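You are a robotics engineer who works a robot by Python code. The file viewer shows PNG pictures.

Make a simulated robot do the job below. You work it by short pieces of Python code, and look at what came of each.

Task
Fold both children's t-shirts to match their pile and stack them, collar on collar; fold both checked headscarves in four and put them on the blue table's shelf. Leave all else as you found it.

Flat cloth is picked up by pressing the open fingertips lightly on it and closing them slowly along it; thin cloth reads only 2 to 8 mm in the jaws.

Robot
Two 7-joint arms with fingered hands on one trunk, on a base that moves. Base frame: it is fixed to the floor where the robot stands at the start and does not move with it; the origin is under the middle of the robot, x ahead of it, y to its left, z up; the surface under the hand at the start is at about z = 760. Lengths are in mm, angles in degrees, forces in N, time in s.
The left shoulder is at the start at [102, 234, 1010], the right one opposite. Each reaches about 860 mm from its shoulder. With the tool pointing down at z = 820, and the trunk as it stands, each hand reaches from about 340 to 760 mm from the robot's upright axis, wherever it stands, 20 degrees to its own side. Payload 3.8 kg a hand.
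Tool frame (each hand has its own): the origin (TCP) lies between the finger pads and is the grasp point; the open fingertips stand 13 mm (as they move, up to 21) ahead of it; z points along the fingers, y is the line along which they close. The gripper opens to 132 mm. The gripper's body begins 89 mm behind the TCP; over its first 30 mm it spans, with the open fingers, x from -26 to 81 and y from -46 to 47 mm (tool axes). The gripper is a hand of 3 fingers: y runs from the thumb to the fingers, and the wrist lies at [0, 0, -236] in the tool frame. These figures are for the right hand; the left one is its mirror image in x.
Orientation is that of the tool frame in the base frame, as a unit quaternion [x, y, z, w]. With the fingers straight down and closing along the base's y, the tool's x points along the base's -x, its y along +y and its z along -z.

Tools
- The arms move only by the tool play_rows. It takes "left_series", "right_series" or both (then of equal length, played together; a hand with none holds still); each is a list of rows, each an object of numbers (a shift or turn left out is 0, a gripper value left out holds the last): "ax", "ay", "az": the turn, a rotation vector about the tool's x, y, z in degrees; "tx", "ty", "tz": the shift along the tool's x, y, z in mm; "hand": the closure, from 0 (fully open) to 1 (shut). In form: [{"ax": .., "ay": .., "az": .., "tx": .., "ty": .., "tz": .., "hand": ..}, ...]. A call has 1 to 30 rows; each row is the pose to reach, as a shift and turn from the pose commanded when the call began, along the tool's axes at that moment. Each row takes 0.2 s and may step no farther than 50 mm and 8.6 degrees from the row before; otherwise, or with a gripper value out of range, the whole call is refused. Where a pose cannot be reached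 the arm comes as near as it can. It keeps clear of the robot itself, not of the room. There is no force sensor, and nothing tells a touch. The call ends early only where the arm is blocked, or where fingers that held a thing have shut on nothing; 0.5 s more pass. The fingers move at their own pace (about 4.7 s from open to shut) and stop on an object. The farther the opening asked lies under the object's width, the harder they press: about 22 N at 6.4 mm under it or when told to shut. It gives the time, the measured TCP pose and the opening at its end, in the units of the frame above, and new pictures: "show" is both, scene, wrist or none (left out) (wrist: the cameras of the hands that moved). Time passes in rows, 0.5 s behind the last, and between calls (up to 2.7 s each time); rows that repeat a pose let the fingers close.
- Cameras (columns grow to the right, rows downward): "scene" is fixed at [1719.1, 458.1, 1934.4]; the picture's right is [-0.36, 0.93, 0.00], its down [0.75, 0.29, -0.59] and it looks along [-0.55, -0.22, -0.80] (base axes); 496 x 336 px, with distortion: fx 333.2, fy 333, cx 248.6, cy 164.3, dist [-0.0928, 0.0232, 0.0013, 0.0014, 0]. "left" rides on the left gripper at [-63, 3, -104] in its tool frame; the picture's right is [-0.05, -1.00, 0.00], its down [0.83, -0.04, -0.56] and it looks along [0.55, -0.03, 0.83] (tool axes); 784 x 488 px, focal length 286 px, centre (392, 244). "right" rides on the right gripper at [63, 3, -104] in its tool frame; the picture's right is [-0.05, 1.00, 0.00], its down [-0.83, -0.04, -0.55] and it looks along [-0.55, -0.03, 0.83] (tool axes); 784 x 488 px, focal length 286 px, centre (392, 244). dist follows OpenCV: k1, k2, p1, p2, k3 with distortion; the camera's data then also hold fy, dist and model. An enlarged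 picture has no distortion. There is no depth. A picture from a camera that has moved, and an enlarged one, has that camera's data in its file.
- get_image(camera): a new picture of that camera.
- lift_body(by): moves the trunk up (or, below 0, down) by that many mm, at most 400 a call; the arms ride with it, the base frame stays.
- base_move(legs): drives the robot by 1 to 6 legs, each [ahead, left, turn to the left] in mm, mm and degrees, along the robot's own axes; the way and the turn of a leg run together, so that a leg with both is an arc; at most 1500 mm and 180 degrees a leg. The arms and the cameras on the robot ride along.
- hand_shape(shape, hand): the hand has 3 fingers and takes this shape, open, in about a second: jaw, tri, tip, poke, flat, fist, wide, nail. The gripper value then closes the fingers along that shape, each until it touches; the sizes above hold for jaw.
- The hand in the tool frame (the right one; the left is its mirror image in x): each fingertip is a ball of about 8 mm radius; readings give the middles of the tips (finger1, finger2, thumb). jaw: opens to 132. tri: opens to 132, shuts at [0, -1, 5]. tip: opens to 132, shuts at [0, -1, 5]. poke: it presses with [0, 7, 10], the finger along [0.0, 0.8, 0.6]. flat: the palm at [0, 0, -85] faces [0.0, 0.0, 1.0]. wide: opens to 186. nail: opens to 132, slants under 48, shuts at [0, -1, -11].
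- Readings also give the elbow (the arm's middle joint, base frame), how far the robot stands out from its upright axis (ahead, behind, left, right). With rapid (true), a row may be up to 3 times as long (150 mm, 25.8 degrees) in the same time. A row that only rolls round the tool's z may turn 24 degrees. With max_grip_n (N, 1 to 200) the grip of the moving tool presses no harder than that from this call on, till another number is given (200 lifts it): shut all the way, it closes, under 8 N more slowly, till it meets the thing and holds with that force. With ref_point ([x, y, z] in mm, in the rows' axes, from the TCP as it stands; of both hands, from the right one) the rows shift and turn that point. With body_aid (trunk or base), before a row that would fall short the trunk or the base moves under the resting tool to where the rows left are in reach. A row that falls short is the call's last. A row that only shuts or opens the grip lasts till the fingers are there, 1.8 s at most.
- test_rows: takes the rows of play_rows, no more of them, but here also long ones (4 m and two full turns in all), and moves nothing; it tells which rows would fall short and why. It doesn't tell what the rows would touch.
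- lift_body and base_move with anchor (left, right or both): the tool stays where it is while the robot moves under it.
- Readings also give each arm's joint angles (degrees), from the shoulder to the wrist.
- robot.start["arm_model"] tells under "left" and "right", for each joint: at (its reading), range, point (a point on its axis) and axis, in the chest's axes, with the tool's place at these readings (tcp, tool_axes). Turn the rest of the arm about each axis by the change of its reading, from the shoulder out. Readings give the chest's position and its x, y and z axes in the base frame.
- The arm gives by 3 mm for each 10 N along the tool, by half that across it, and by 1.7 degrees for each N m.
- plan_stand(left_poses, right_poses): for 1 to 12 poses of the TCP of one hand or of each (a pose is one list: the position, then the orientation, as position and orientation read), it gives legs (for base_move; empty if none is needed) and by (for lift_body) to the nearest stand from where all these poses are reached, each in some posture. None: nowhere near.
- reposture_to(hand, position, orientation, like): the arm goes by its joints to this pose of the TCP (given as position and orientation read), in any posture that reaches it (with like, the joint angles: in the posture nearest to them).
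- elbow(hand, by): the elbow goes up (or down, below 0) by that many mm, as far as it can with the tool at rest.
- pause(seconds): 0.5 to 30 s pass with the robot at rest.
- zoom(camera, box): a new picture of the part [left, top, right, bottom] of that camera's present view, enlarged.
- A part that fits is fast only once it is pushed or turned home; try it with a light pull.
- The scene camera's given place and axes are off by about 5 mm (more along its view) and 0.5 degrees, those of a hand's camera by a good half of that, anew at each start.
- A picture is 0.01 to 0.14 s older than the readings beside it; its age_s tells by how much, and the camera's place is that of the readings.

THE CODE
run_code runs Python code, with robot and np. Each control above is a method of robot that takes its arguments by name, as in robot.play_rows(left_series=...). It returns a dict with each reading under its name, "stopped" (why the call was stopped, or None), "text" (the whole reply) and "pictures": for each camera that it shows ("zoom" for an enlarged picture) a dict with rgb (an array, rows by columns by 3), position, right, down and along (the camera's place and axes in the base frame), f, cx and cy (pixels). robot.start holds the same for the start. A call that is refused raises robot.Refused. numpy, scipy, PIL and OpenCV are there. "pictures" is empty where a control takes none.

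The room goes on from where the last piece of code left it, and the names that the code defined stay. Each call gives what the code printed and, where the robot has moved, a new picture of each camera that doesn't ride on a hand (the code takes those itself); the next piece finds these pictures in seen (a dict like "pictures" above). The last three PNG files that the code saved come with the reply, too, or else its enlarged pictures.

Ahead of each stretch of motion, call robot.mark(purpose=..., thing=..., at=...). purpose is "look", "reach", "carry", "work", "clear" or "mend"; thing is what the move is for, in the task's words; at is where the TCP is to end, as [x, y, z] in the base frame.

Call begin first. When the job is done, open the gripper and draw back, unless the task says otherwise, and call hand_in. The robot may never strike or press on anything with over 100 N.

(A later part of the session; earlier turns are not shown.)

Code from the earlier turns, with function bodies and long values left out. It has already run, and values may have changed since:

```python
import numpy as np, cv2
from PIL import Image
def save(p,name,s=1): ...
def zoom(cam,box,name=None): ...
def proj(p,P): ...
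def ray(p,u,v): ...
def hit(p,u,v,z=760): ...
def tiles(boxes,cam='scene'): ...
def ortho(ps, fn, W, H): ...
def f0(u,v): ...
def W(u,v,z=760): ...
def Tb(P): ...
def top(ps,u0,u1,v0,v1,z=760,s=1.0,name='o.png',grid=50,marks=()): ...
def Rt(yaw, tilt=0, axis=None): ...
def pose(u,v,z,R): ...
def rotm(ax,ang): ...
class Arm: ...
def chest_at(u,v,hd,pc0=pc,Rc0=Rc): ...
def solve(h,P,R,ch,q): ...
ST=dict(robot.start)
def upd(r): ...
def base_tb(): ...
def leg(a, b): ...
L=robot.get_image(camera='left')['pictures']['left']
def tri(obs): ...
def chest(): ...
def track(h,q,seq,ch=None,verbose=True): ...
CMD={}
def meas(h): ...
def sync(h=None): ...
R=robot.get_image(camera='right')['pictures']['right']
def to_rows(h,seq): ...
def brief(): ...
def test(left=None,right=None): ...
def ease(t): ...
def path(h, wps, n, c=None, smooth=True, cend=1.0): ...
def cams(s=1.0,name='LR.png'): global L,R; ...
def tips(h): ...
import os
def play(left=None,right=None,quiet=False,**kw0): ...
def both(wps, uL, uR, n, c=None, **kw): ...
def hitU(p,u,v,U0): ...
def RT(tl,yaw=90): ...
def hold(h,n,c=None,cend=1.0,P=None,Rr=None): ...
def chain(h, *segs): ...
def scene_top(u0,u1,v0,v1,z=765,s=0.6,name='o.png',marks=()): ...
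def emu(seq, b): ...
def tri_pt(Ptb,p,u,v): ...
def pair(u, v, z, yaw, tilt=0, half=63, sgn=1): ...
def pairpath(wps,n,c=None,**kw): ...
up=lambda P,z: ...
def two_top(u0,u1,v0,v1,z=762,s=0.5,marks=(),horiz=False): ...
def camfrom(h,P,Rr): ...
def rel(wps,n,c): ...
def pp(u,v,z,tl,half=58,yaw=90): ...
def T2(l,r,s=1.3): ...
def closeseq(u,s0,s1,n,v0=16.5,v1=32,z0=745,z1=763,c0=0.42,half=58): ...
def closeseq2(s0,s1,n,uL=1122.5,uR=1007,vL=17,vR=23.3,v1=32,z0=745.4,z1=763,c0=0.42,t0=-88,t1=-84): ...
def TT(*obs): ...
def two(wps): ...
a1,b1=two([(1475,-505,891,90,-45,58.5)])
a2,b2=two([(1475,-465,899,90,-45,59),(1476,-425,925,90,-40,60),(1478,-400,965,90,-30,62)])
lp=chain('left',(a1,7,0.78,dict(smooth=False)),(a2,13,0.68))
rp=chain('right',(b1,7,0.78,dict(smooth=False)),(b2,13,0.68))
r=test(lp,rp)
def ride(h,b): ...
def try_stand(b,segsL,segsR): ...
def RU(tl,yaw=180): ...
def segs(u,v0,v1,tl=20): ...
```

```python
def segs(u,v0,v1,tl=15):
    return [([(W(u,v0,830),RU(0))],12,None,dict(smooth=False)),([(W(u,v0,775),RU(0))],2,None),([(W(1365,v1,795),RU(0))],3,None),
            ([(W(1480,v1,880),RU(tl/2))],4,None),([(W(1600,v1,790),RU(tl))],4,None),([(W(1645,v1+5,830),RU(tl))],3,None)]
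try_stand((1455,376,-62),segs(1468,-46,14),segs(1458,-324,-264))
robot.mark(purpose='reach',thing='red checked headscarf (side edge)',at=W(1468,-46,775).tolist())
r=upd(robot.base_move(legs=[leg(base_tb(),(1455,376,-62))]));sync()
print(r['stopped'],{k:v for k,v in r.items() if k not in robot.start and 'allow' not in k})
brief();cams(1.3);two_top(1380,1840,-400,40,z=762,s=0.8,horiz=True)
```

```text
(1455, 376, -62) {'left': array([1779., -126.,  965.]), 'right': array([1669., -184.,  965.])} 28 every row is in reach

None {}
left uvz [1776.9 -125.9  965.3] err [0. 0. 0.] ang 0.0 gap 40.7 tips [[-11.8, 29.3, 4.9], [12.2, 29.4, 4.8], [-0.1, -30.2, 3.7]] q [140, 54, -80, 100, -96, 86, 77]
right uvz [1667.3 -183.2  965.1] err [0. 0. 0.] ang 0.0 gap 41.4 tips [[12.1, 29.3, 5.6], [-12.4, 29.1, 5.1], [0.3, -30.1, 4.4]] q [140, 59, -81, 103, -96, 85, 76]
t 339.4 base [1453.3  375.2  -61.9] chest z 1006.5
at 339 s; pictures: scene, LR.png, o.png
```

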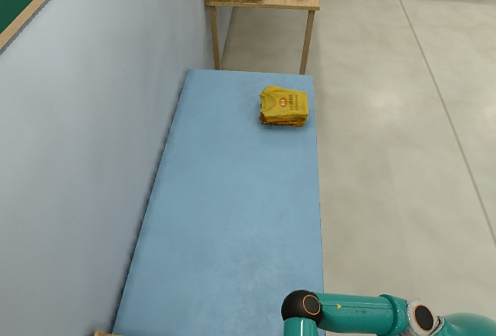

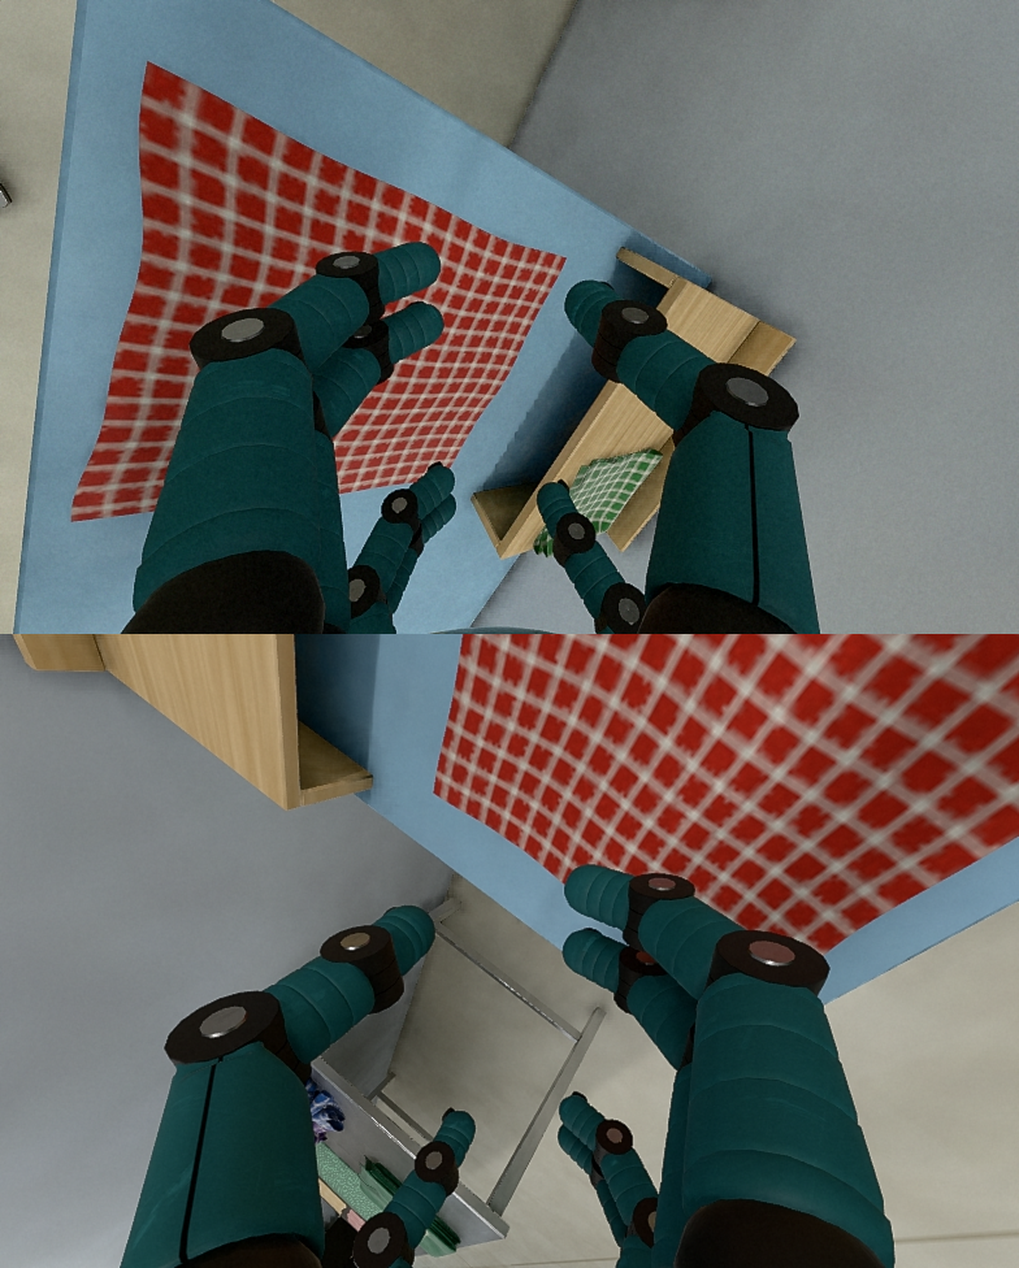

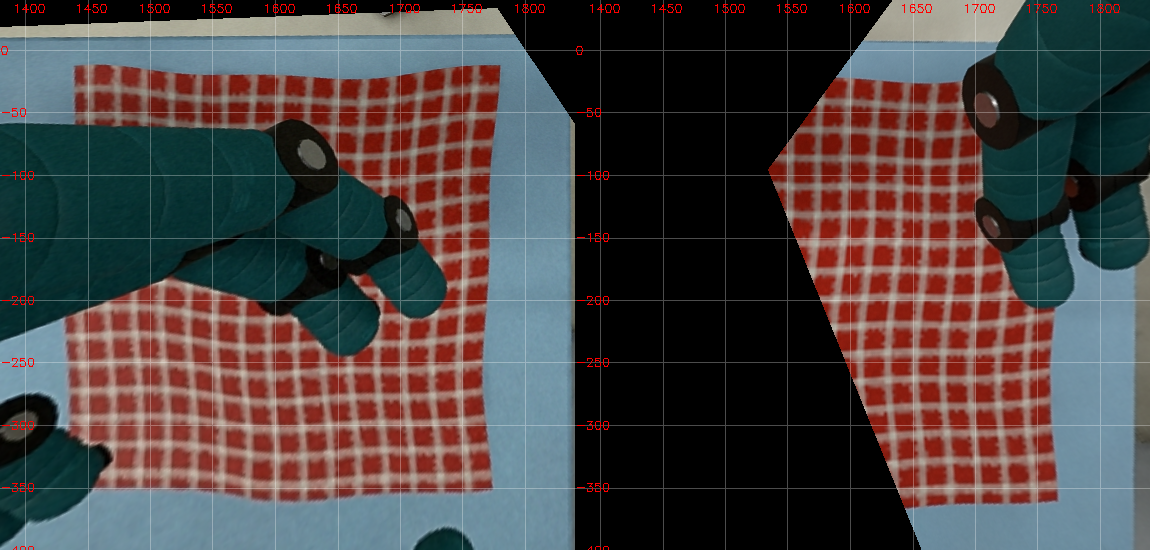

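```python
RL=RU(-1.1);RR=RU(-1.6)
# check that the small tilt lowers the thumb
for h,Rr in(('left',RL),('right',RR)):
    print([(Rr@np.array(t))[2].round(1) for t in ST[h+'_fingertips']])
lp=path('left',[(W(1560,-60,890),RU(0,160)@np.eye(3)),(W(1473,-44,805),RL)],16,c=0.70)
rp=path('right',[(W(1530,-280,890),RU(0,160)),(W(1461,-324,805),RR)],16,c=0.70)
r=test(lp,rp)
```

```text
[np.float64(-5.5), np.float64(-5.4), np.float64(-3.1)]
[np.float64(-6.4), np.float64(-5.9), np.float64(-3.6)]
every row is in reach
left fingertips at the last pose, as now bent (base frame): [[1610.0, 630.0, 799.0], [1616.0, 607.0, 799.0], [1669.0, 636.0, 801.0]]
right fingertips at the last pose, as now bent (base frame): [[1686.0, 336.0, 800.0], [1679.0, 359.0, 799.0], [1739.0, 364.0, 802.0]]
at 339 s; pictures: scene
```

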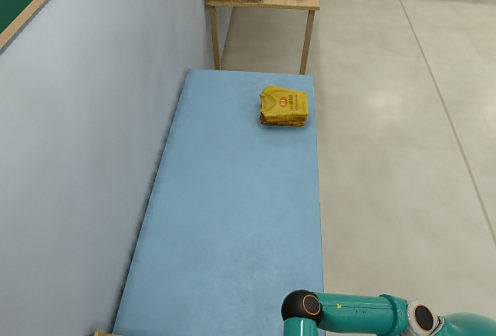

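```python
RL=RU(1.1);RR=RU(1.5)
lp=path('left',[(W(1560,-60,890),RU(0,160)),(W(1473,-44,805),RL)],16,c=0.70)
rp=path('right',[(W(1530,-280,890),RU(0,160)),(W(1461,-324,805),RR)],16,c=0.70)
r=test(lp,rp)
if 'every row' in r['text']:
    play(lp,rp);cams(1.3)
    top([L],1400,1560,-120,30,z=761,s=0.3,name='a.png',grid=20,marks=[t[:2] for t in tips('left')]);top([R],1400,1560,-400,-250,z=761,s=0.3,name='b.png',grid=20,marks=[t[:2] for t in tips('right')])
    save(np.hstack([np.array(Image.open('a.png')),np.array(Image.open('b.png'))]),'o.png');os.remove('a.png');os.remove('b.png')
```

```text
every row is in reach
left fingertips at the last pose, as now bent (base frame): [[1609.0, 630.0, 800.0], [1616.0, 607.0, 800.0], [1669.0, 636.0, 800.0]]
right fingertips at the last pose, as now bent (base frame): [[1686.0, 336.0, 801.0], [1679.0, 359.0, 801.0], [1739.0, 364.0, 801.0]]
left uvz [1473.   -44.3  804. ] err [ 0.  -0.3 -1. ] ang 0.1 gap 38.8 tips [[-11.9, 28.1, 5.0], [11.5, 27.3, 4.6], [0.1, -29.4, 4.1]] q [136, 14, -84, 85, -77, 81, 160]
right uvz [1461.3 -324.2  805.3] err [ 0.3 -0.2  0.3] ang 0.2 gap 39.9 tips [[11.8, 27.9, 5.5], [-12.2, 28.5, 5.2], [0.4, -28.5, 4.2]] q [118, 71, -83, 74, -81, 88, -33]
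t 343.2 base [1453.2  375.5  -61.9] chest z 1006.3
at 343 s; pictures: scene, LR.png, o.png
```

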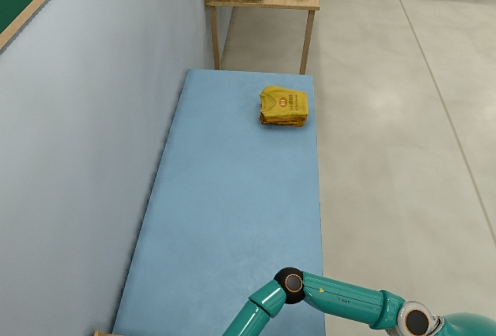

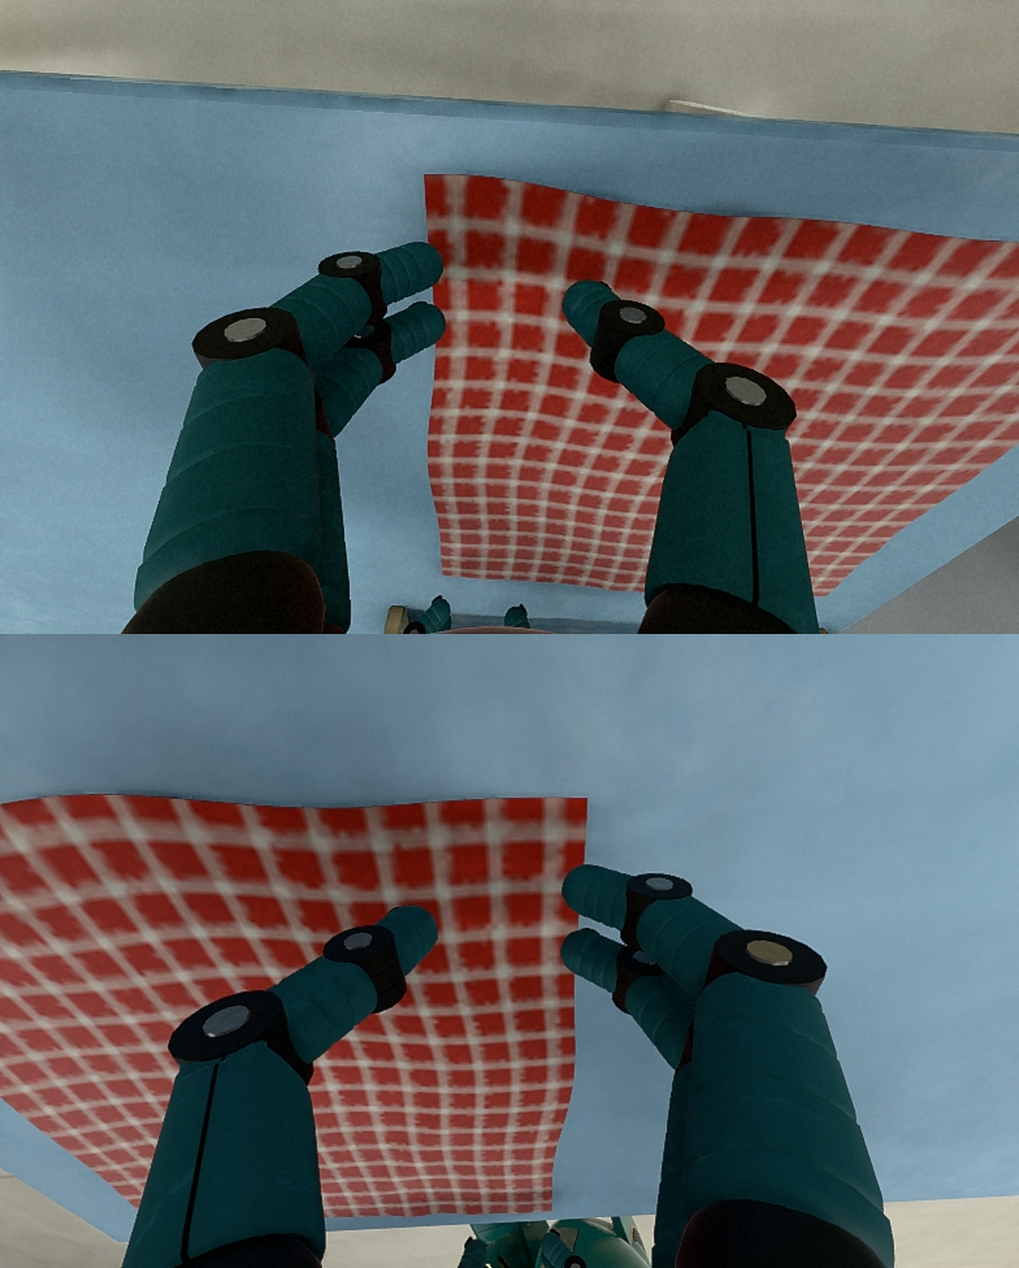

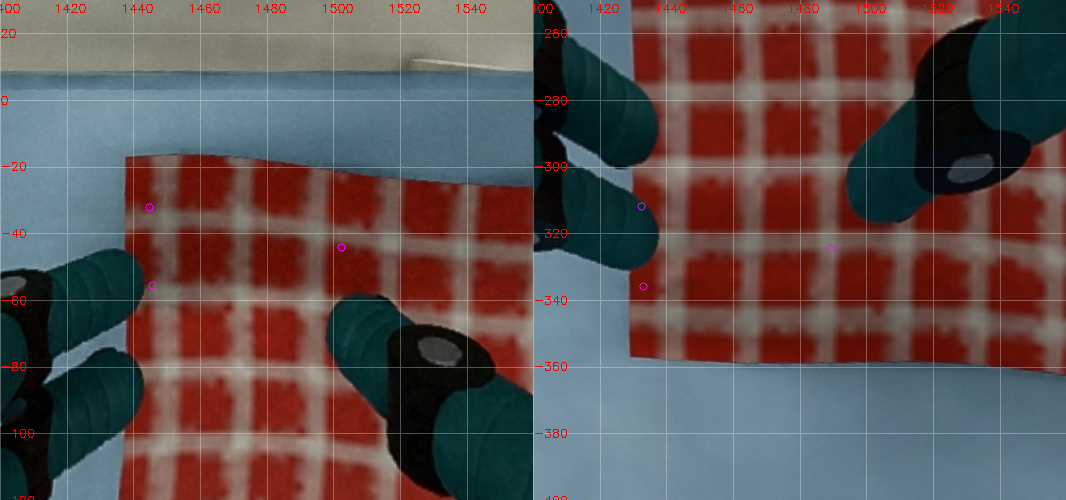

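```python
lp=path('left',[(W(1477.5,-45,775),RL)],6);rp=path('right',[(W(1463.5,-328,774),RR)],6)
play(lp,rp);cams(1.3)
```

```text
left uvz [1478.   -44.9  776. ] err [0.5 0.1 1. ] ang 0.2 gap 39.1 tips [[-11.9, 28.1, 5.0], [11.5, 27.3, 4.6], [0.1, -29.4, 4.1]] q [134, 14, -86, 85, -79, 78, 161]
right uvz [1464.3 -327.9  775.1] err [0.8 0.1 1.1] ang 0.2 gap 40.3 tips [[11.8, 27.9, 5.5], [-12.2, 28.5, 5.2], [0.4, -28.5, 4.2]] q [115, 70, -83, 73, -82, 84, -33]
t 344.8 base [1453.2  375.5  -61.9] chest z 1006.4
at 345 s; pictures: scene, LR.png
```

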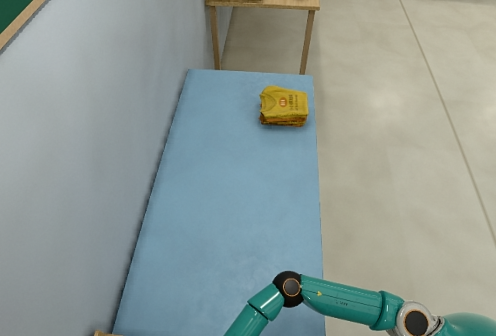

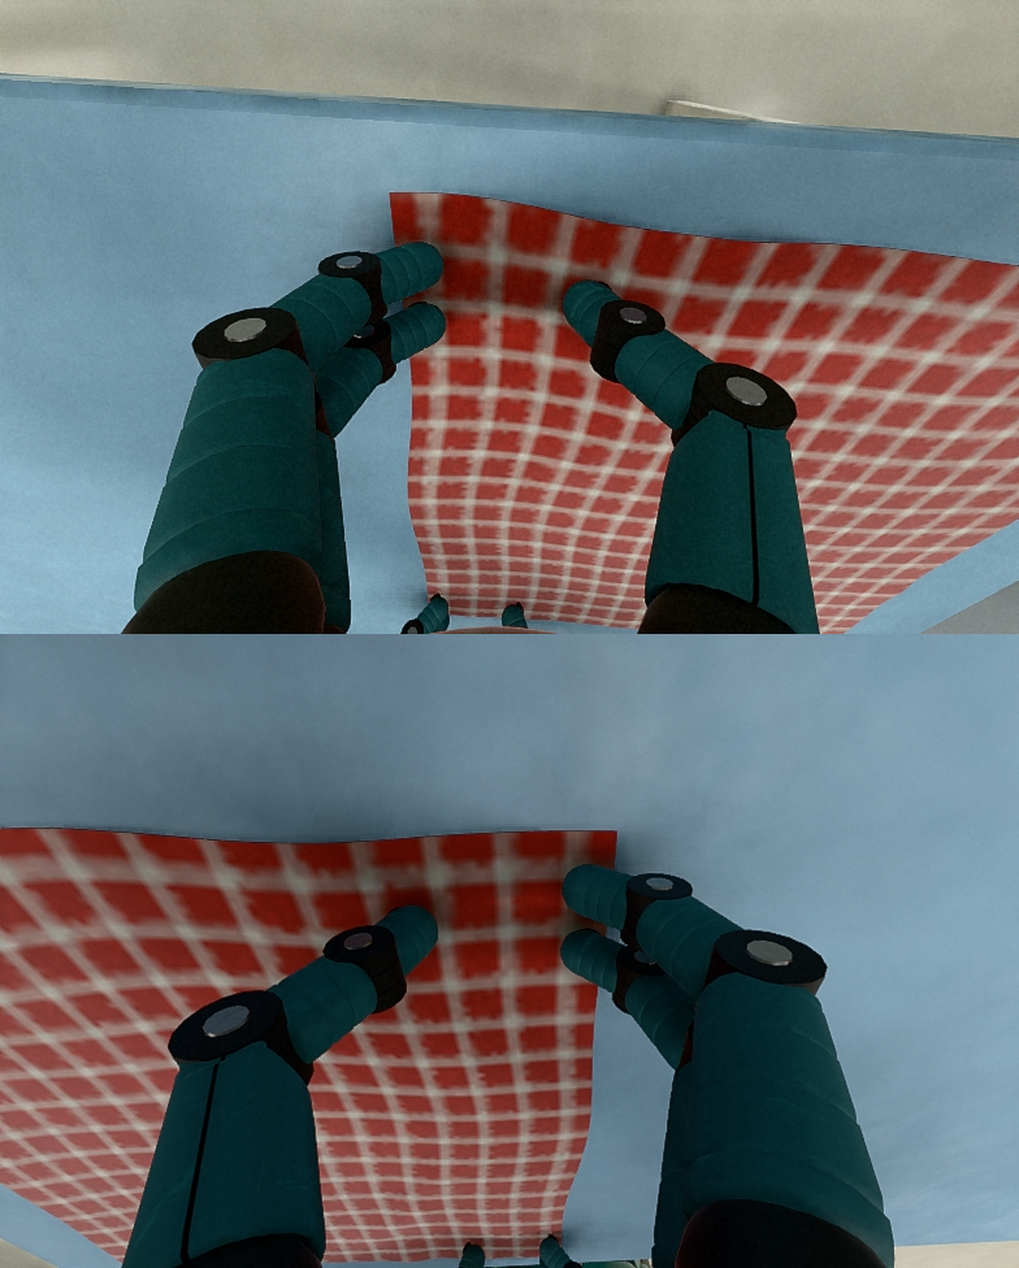

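```python
robot.mark(purpose='work',thing='red checked headscarf (pinch the side edge)',at=W(1477.5,-45,774).tolist())
lp=chain('left',([(W(1477.5,-45,774.3),RL)],1,0.72),([(W(1477.5,-45,774.5),RL)],12,1.0,dict(cend=0.85)))
rp=chain('right',([(W(1463.5,-328,773.3),RR)],1,0.72),([(W(1463.5,-328,773.5),RR)],12,1.0,dict(cend=0.85)))
play(lp,rp);cams(1.3)
```

```text
left uvz [1477.7  -44.6  776.1] err [0.2 0.4 1.6] ang 0.1 gap 0.0 tips [[-11.9, 2.7, 5.9], [11.8, 3.8, 6.2], [-0.5, -2.8, 4.1]] q [134, 14, -86, 85, -79, 78, 161]
right uvz [1464.  -327.7  773.6] err [0.5 0.3 0.1] ang 0.2 gap 5.3 tips [[11.8, 6.5, 3.8], [-11.6, 7.2, 2.6], [-0.1, -5.1, 1.0]] q [115, 70, -83, 73, -82, 84, -33]
t 348.9 base [1453.2  375.5  -61.9] chest z 1006.3
at 349 s; pictures: scene, LR.png
```

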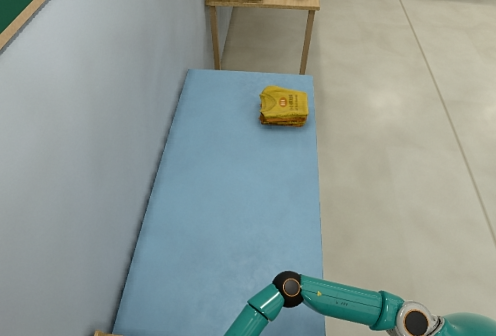

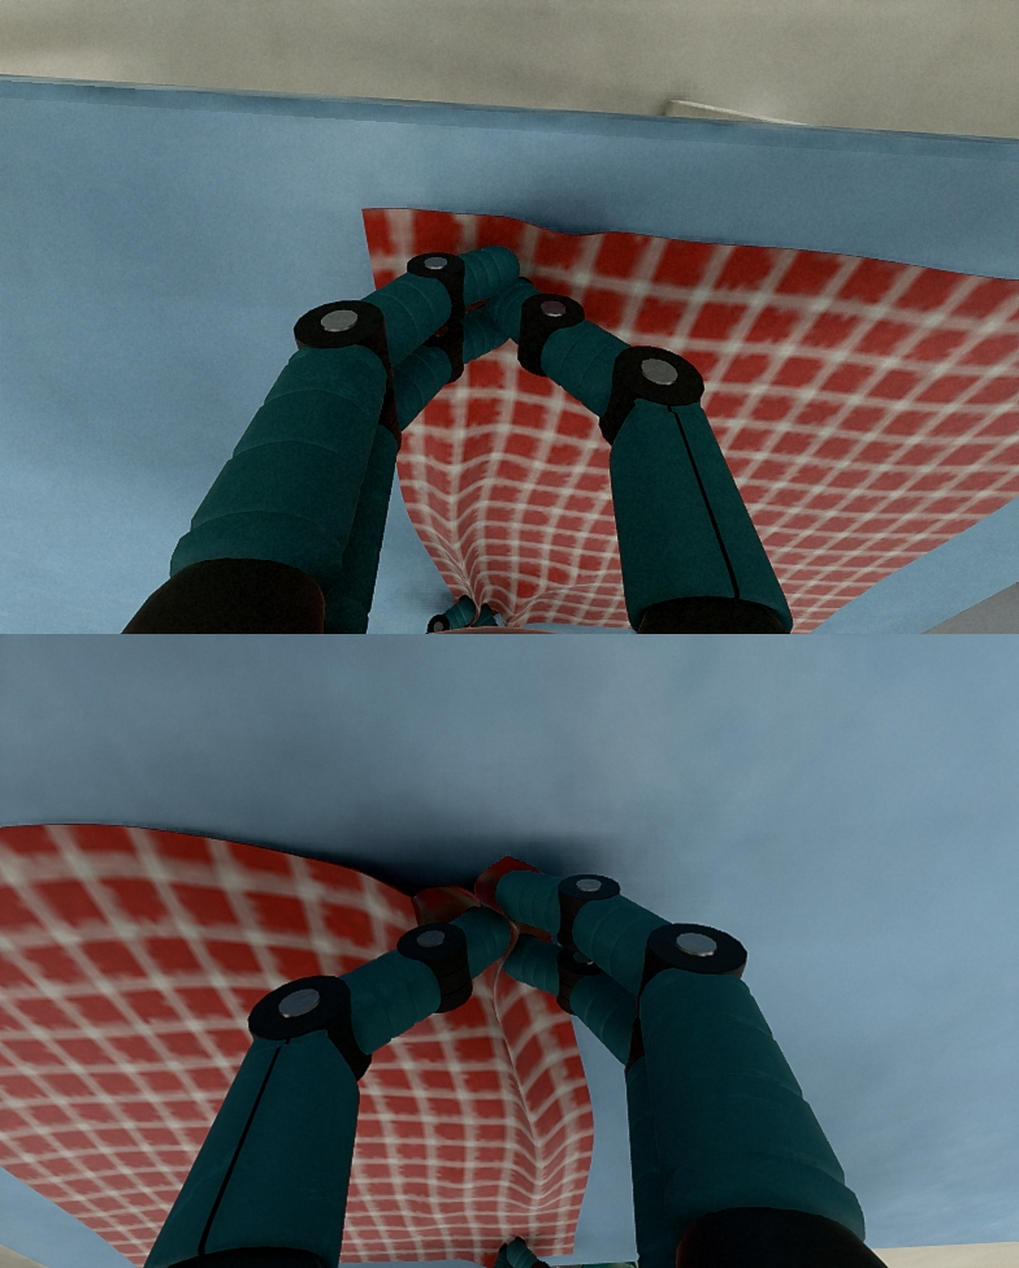

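```python
top([L],1400,1560,-120,30,z=761,s=0.3,name='o.png',grid=20,marks=[t[:2] for t in tips('left')])
zl=zoom('left',[260,130,480,270],'zl.png');zr=zoom('right',[280,130,500,270],'zr.png')
```

```text
at 349 s; pictures: o.png, zl.png, zr.png
```

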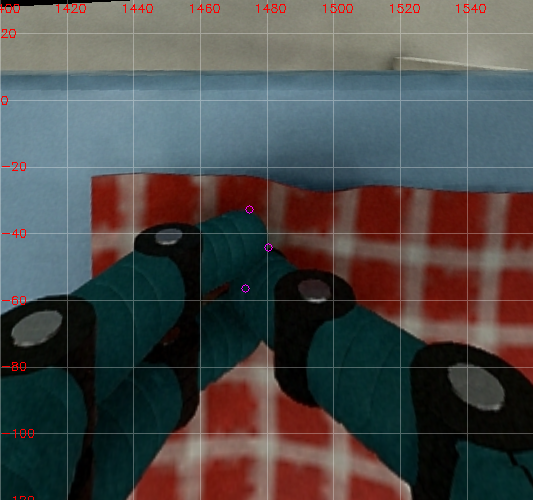

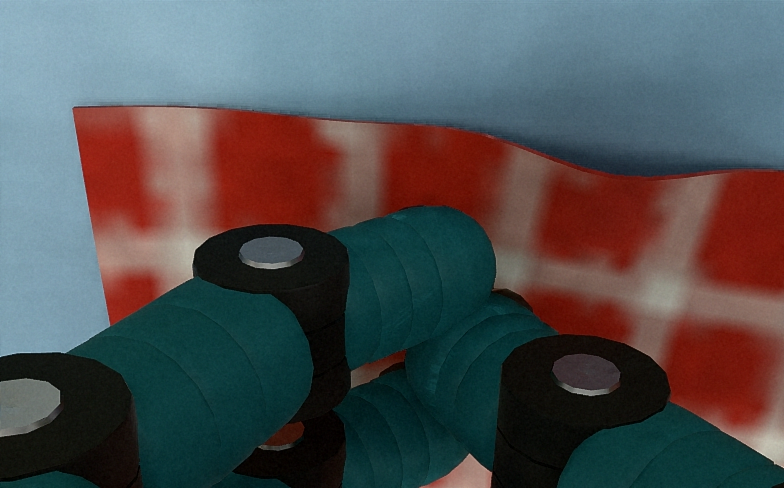

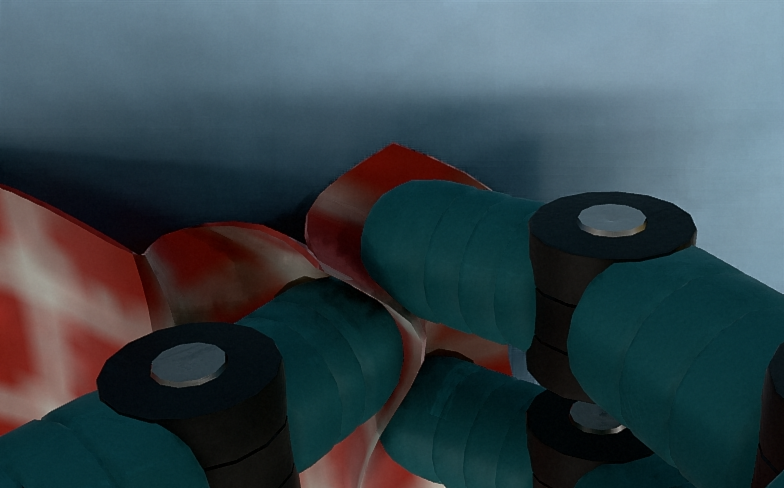

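```python
robot.mark(purpose='mend',thing='red checked headscarf (missed pinch at the near corner)',at=W(1467.5,-51,773.5).tolist())
RL=RU(0.3)
lp=chain('left',([(W(1477,-45,785),RL)],2,0.95),([(W(1467.5,-51,785),RL)],7,0.70,dict(cend=0.8)),([(W(1467.5,-51,773.4),RL)],3,0.70))
play(lp,None)
lp=path('left',[(W(1467.5,-51,773.6),RL)],13,c=1.0,cend=0.85)
play(lp,None);cams(1.3)
```

```text
left uvz [1467.7  -51.1  775.9] err [ 0.2 -0.1  2.5] ang 0.2 gap 39.5 tips [[-11.6, 27.9, 4.7], [11.9, 27.8, 5.5], [0.7, -28.9, 4.1]] q [134, 11, -86, 82, -79, 79, 160]
right uvz [1464.  -327.7  773.7] err [0.5 0.3 0.2] ang 0.2 gap 5.3 tips [[11.8, 6.5, 3.8], [-11.6, 7.2, 2.6], [-0.1, -5.1, 1.0]] q [115, 70, -83, 73, -82, 84, -33]
t 351.5 base [1453.2  375.5  -61.9] chest z 1006.4
left uvz [1467.7  -51.3  774.1] err [ 0.2 -0.3  0.5] ang 0.1 gap 6.1 tips [[-12.8, 5.5, 3.0], [11.7, 6.5, 2.2], [0.1, -4.4, 0.1]] q [134, 11, -86, 82, -79, 79, 160]
right uvz [1464.  -327.7  773.6] err [0.5 0.3 0.1] ang 0.2 gap 5.3 tips [[11.8, 6.5, 3.8], [-11.6, 7.2, 2.6], [-0.1, -5.1, 1.0]] q [115, 70, -83, 73, -82, 84, -33]
t 355.9 base [1453.2  375.5  -61.9] chest z 1006.3
at 356 s; pictures: scene, LR.png
```

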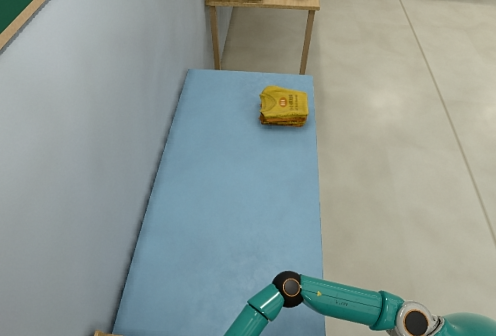

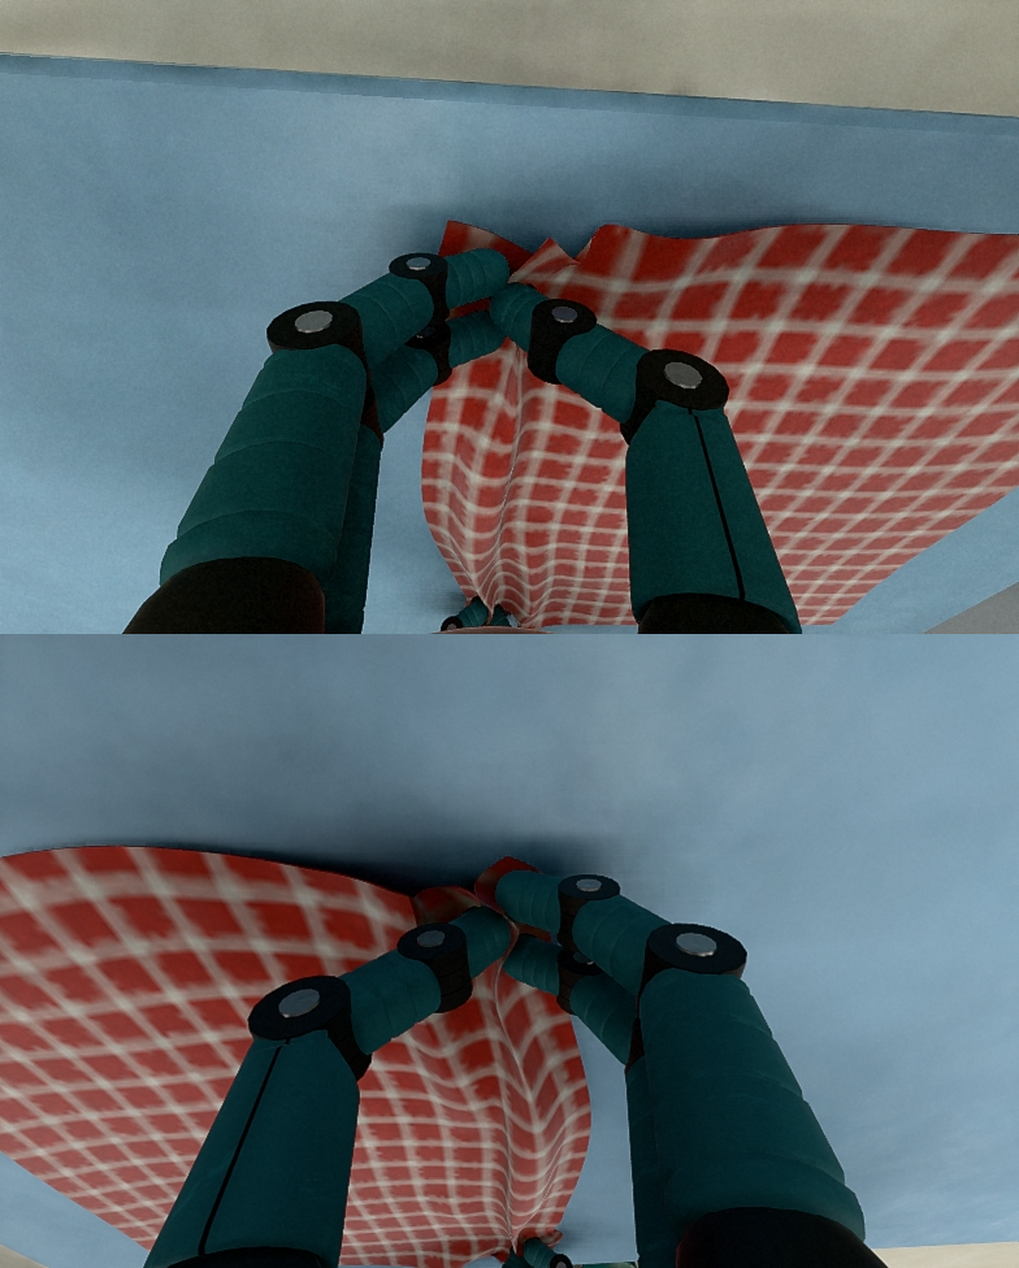

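```python
robot.mark(purpose='work',thing='red checked headscarf (first fold)',at=W(1350,27,800).tolist())
lp=path('left',[(W(1455,-43,792),RU(0)),(W(1350,27,800),RU(0))],11)
rp=path('right',[(W(1451,-320,792),RU(0)),(W(1348,-251,800),RU(0))],11)
r=test(lp,rp)
if 'every row' in r['text']:
    play(lp,rp);cams(1.3);two_top(1300,1760,-340,90,z=762,s=0.8,horiz=True)
```

```text
every row is in reach
left fingertips at the last pose, as now bent (base frame): [[1493.0, 669.0, 796.0], [1500.0, 646.0, 796.0], [1506.0, 661.0, 799.0]]
right fingertips at the last pose, as now bent (base frame): [[1577.0, 379.0, 796.0], [1571.0, 402.0, 797.0], [1585.0, 394.0, 799.0]]
left uvz [1349.9   27.   799. ] err [-0.1  0.  -1. ] ang 0.4 gap 5.3 tips [[-12.4, 5.5, 3.0], [11.7, 6.5, 2.2], [0.1, -4.4, 0.1]] q [147, -4, -86, 79, -71, 76, 173]
right uvz [1347.8 -251.1  800.4] err [-0.2 -0.1  0.4] ang 0.2 gap 5.3 tips [[11.8, 6.5, 3.8], [-11.6, 7.2, 2.6], [-0.1, -5.1, 1.0]] q [111, 96, -80, 103, -80, 82, -30]
t 358.6 base [1453.2  375.5  -61.9] chest z 1006.7
at 359 s; pictures: scene, LR.png, o.png
```

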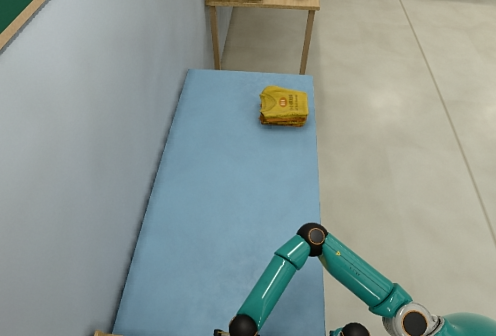

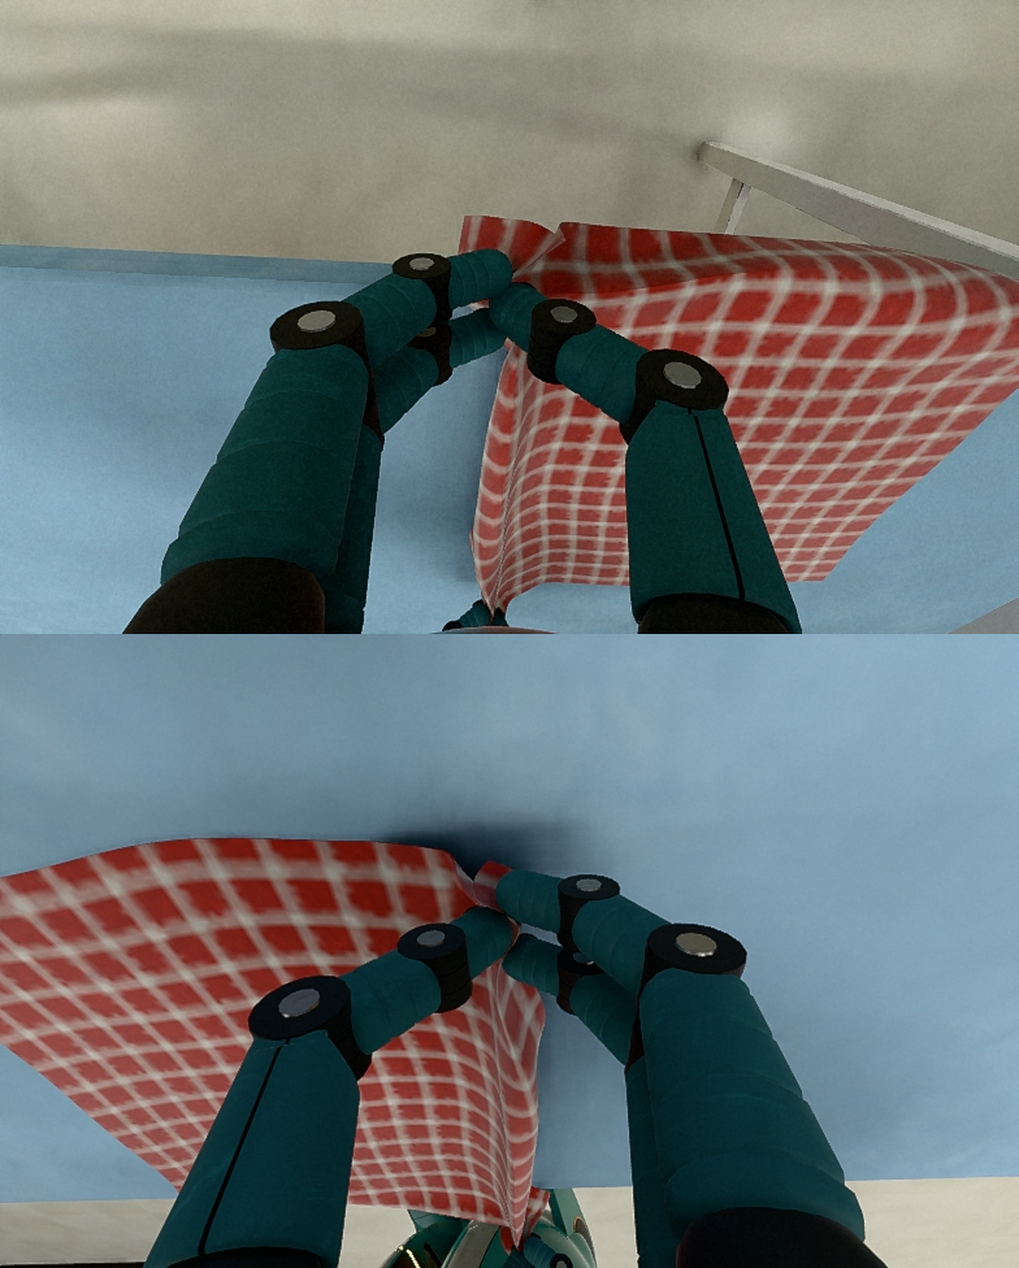

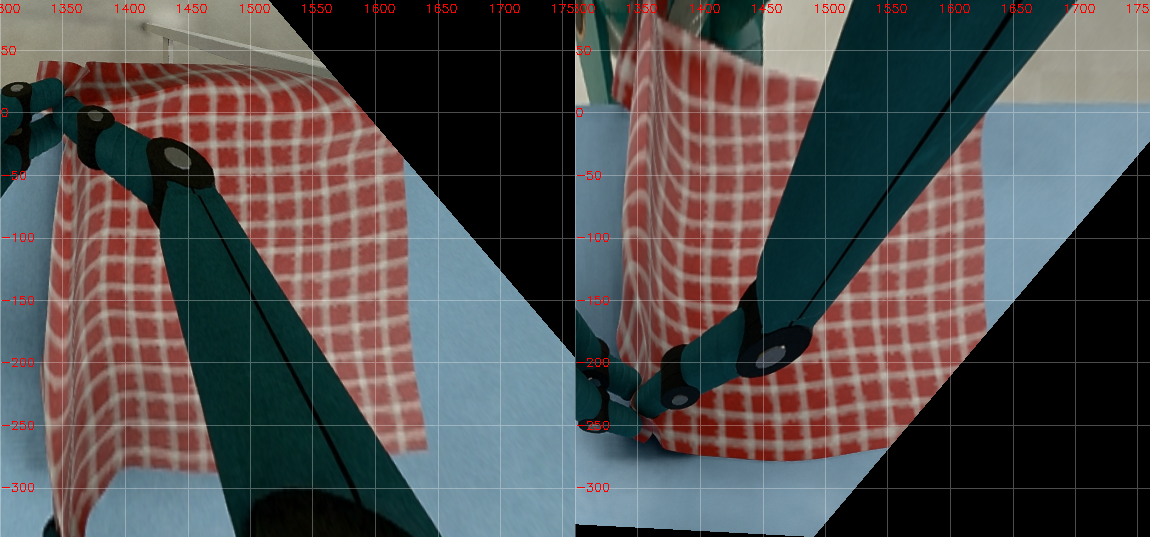

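```python
za=zoom('left',[480,150,784,470],'za.png');zb=zoom('right',[0,140,440,470],'zb.png')
top([za],1380,1700,-330,70,z=762,s=0.55,name='a.png');top([zb],1380,1700,-330,70,z=762,s=0.55,name='b.png')
save(np.hstack([np.array(Image.open('a.png')),np.array(Image.open('b.png'))]),'o.png');os.remove('a.png');os.remove('b.png')
```

```text
at 359 s; pictures: za.png, zb.png, o.png
```

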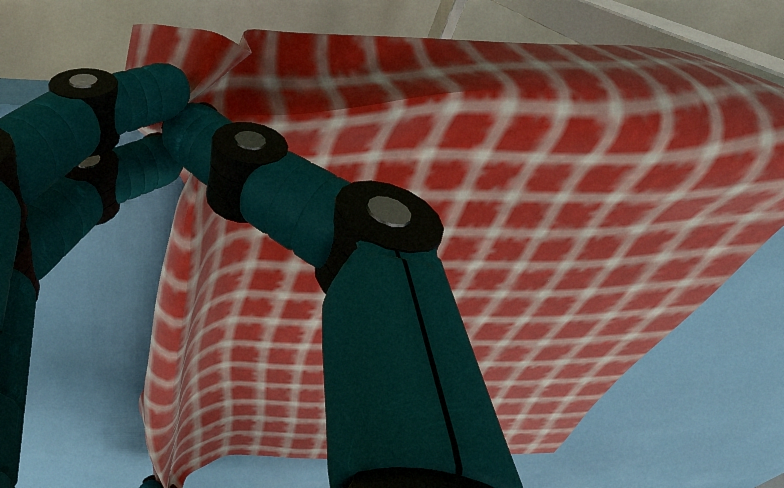

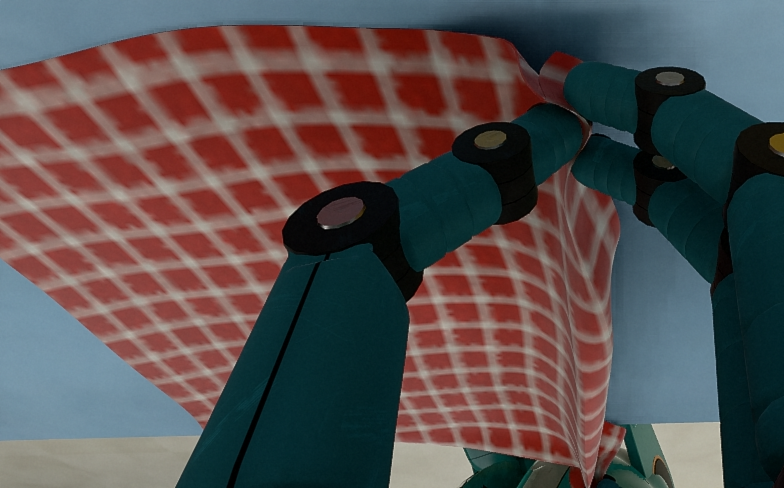

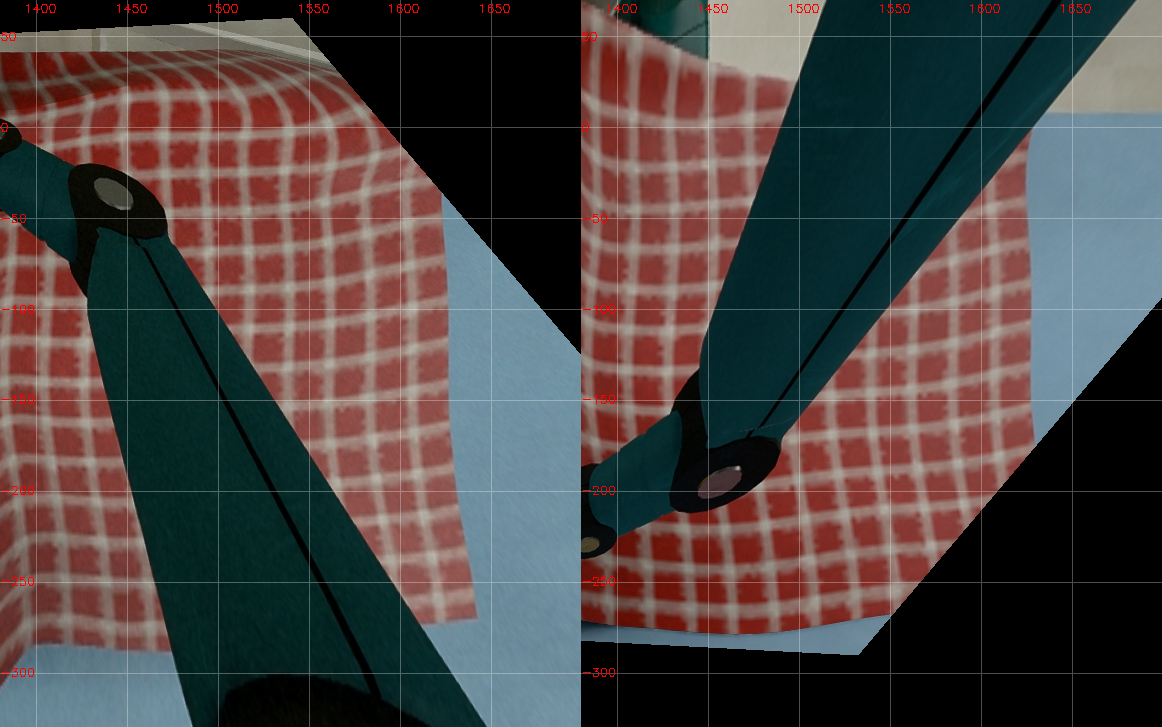

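```python
lp=chain('left',([(W(1349,25,799),RU(0,178))],4,None),([(W(1385,25,855),RU(2,178)),(W(1465,25,885),RU(6,179))],11,None))
rp=chain('right',([(W(1325,-252,799),RU(0,178))],4,None),([(W(1368,-252,855),RU(2,178)),(W(1456,-252,885),RU(6,179))],11,None))
r=test(lp,rp)
if 'every row' in r['text']:
    play(lp,rp);cams(1.3);two_top(1360,1720,-340,90,z=762,s=0.65,horiz=True)
```

```text
every row is in reach
left fingertips at the last pose, as now bent (base frame): [[1605.0, 701.0, 882.0], [1610.0, 677.0, 882.0], [1617.0, 692.0, 884.0]]
right fingertips at the last pose, as now bent (base frame): [[1681.0, 409.0, 882.0], [1674.0, 433.0, 883.0], [1689.0, 424.0, 884.0]]
left uvz [1465.5   25.   884.8] err [ 0.5  0.  -0.2] ang 0.2 gap 5.3 tips [[-12.4, 5.5, 3.0], [11.7, 6.5, 2.2], [0.1, -4.4, 0.1]] q [145, 23, -79, 100, -67, 78, 168]
right uvz [1456.6 -252.5  885.3] err [ 0.6 -0.5  0.3] ang 0.3 gap 5.3 tips [[11.8, 6.5, 3.8], [-11.6, 7.2, 2.6], [-0.1, -5.1, 1.0]] q [125, 77, -78, 90, -79, 100, -19]
t 362.4 base [1453.2  375.5  -61.9] chest z 1006.3
at 363 s; pictures: scene, LR.png, o.png
```

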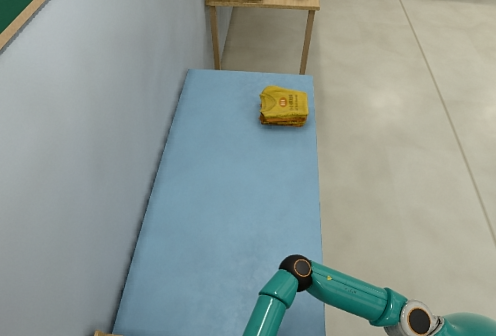

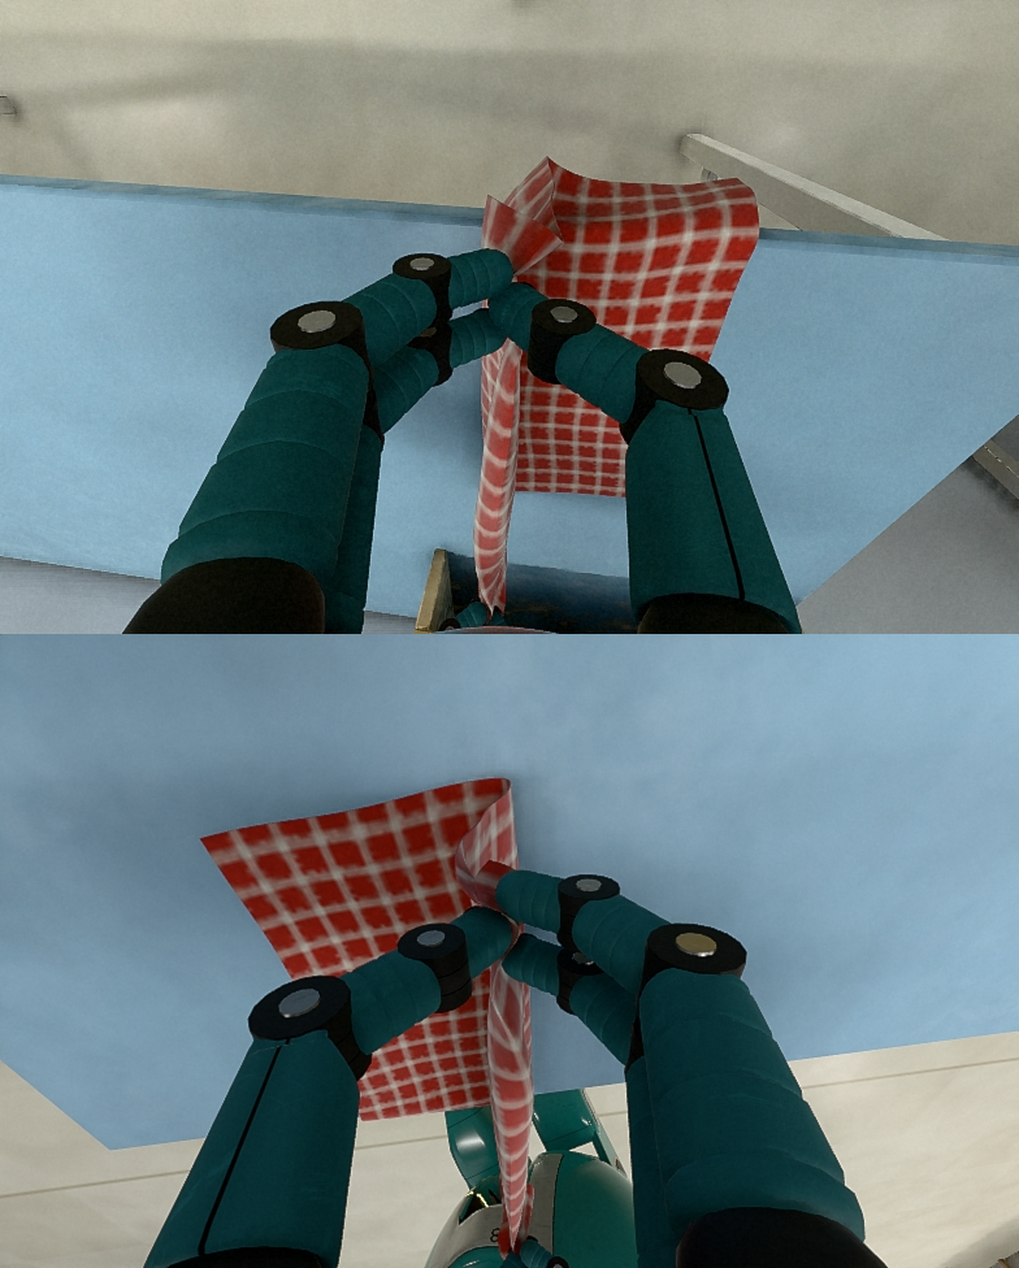

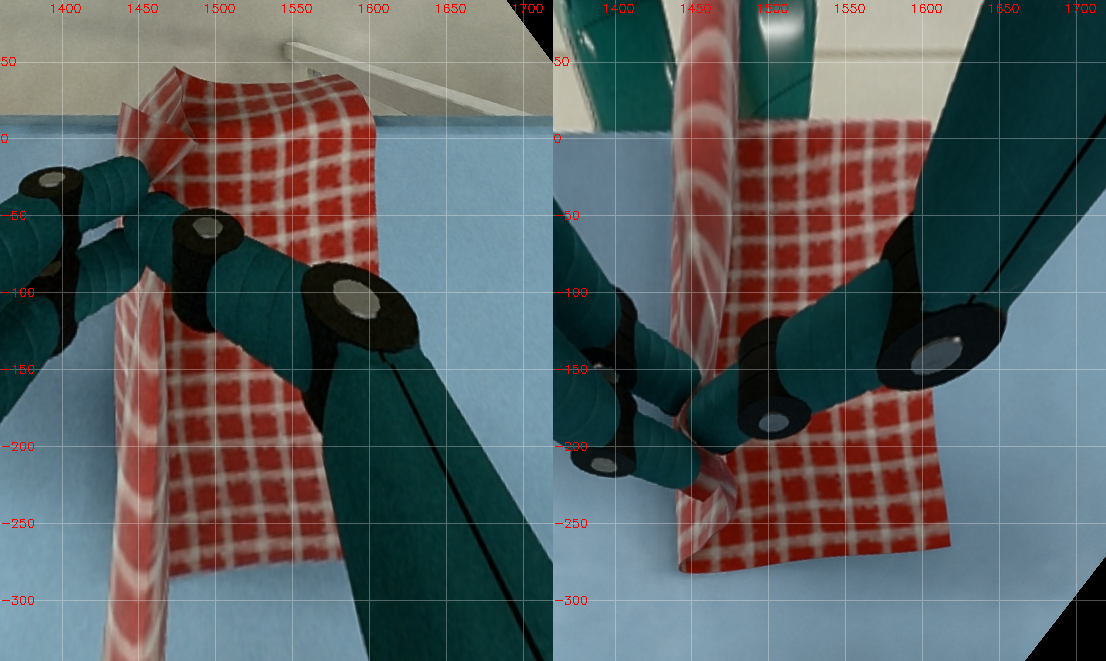

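```python
lp=path('left',[(W(1518,35,853),RU(11,181)),(W(1552,41,797),RU(15,183))],10)
rp=path('right',[(W(1528,-242,853),RU(11,181)),(W(1566,-236,797),RU(15,183))],10)
r=test(lp,rp)
if 'every row' in r['text']:
    play(lp,rp);cams(1.3);two_top(1400,1680,-320,90,z=765,s=0.55,horiz=True)
```

```text
every row is in reach
left fingertips at the last pose, as now bent (base frame): [[1682.0, 741.0, 795.0], [1690.0, 718.0, 795.0], [1695.0, 732.0, 796.0]]
right fingertips at the last pose, as now bent (base frame): [[1782.0, 456.0, 795.0], [1774.0, 479.0, 796.0], [1789.0, 471.0, 795.0]]
left uvz [1551.9   41.   796.3] err [-0.1 -0.  -0.7] ang 0.3 gap 4.6 tips [[-12.4, 5.5, 3.0], [11.7, 6.5, 2.2], [0.1, -4.6, 0.8]] q [130, 41, -85, 118, -79, 65, 169]
right uvz [1565.9 -236.1  797.1] err [-0.1 -0.1  0.1] ang 0.3 gap 5.3 tips [[11.8, 6.5, 3.8], [-11.6, 7.2, 2.6], [-0.1, -5.1, 1.0]] q [122, 52, -85, 75, -85, 99, -16]
t 365.4 base [1453.2  375.5  -61.9] chest z 1006.5
at 366 s; pictures: scene, LR.png, o.png
```

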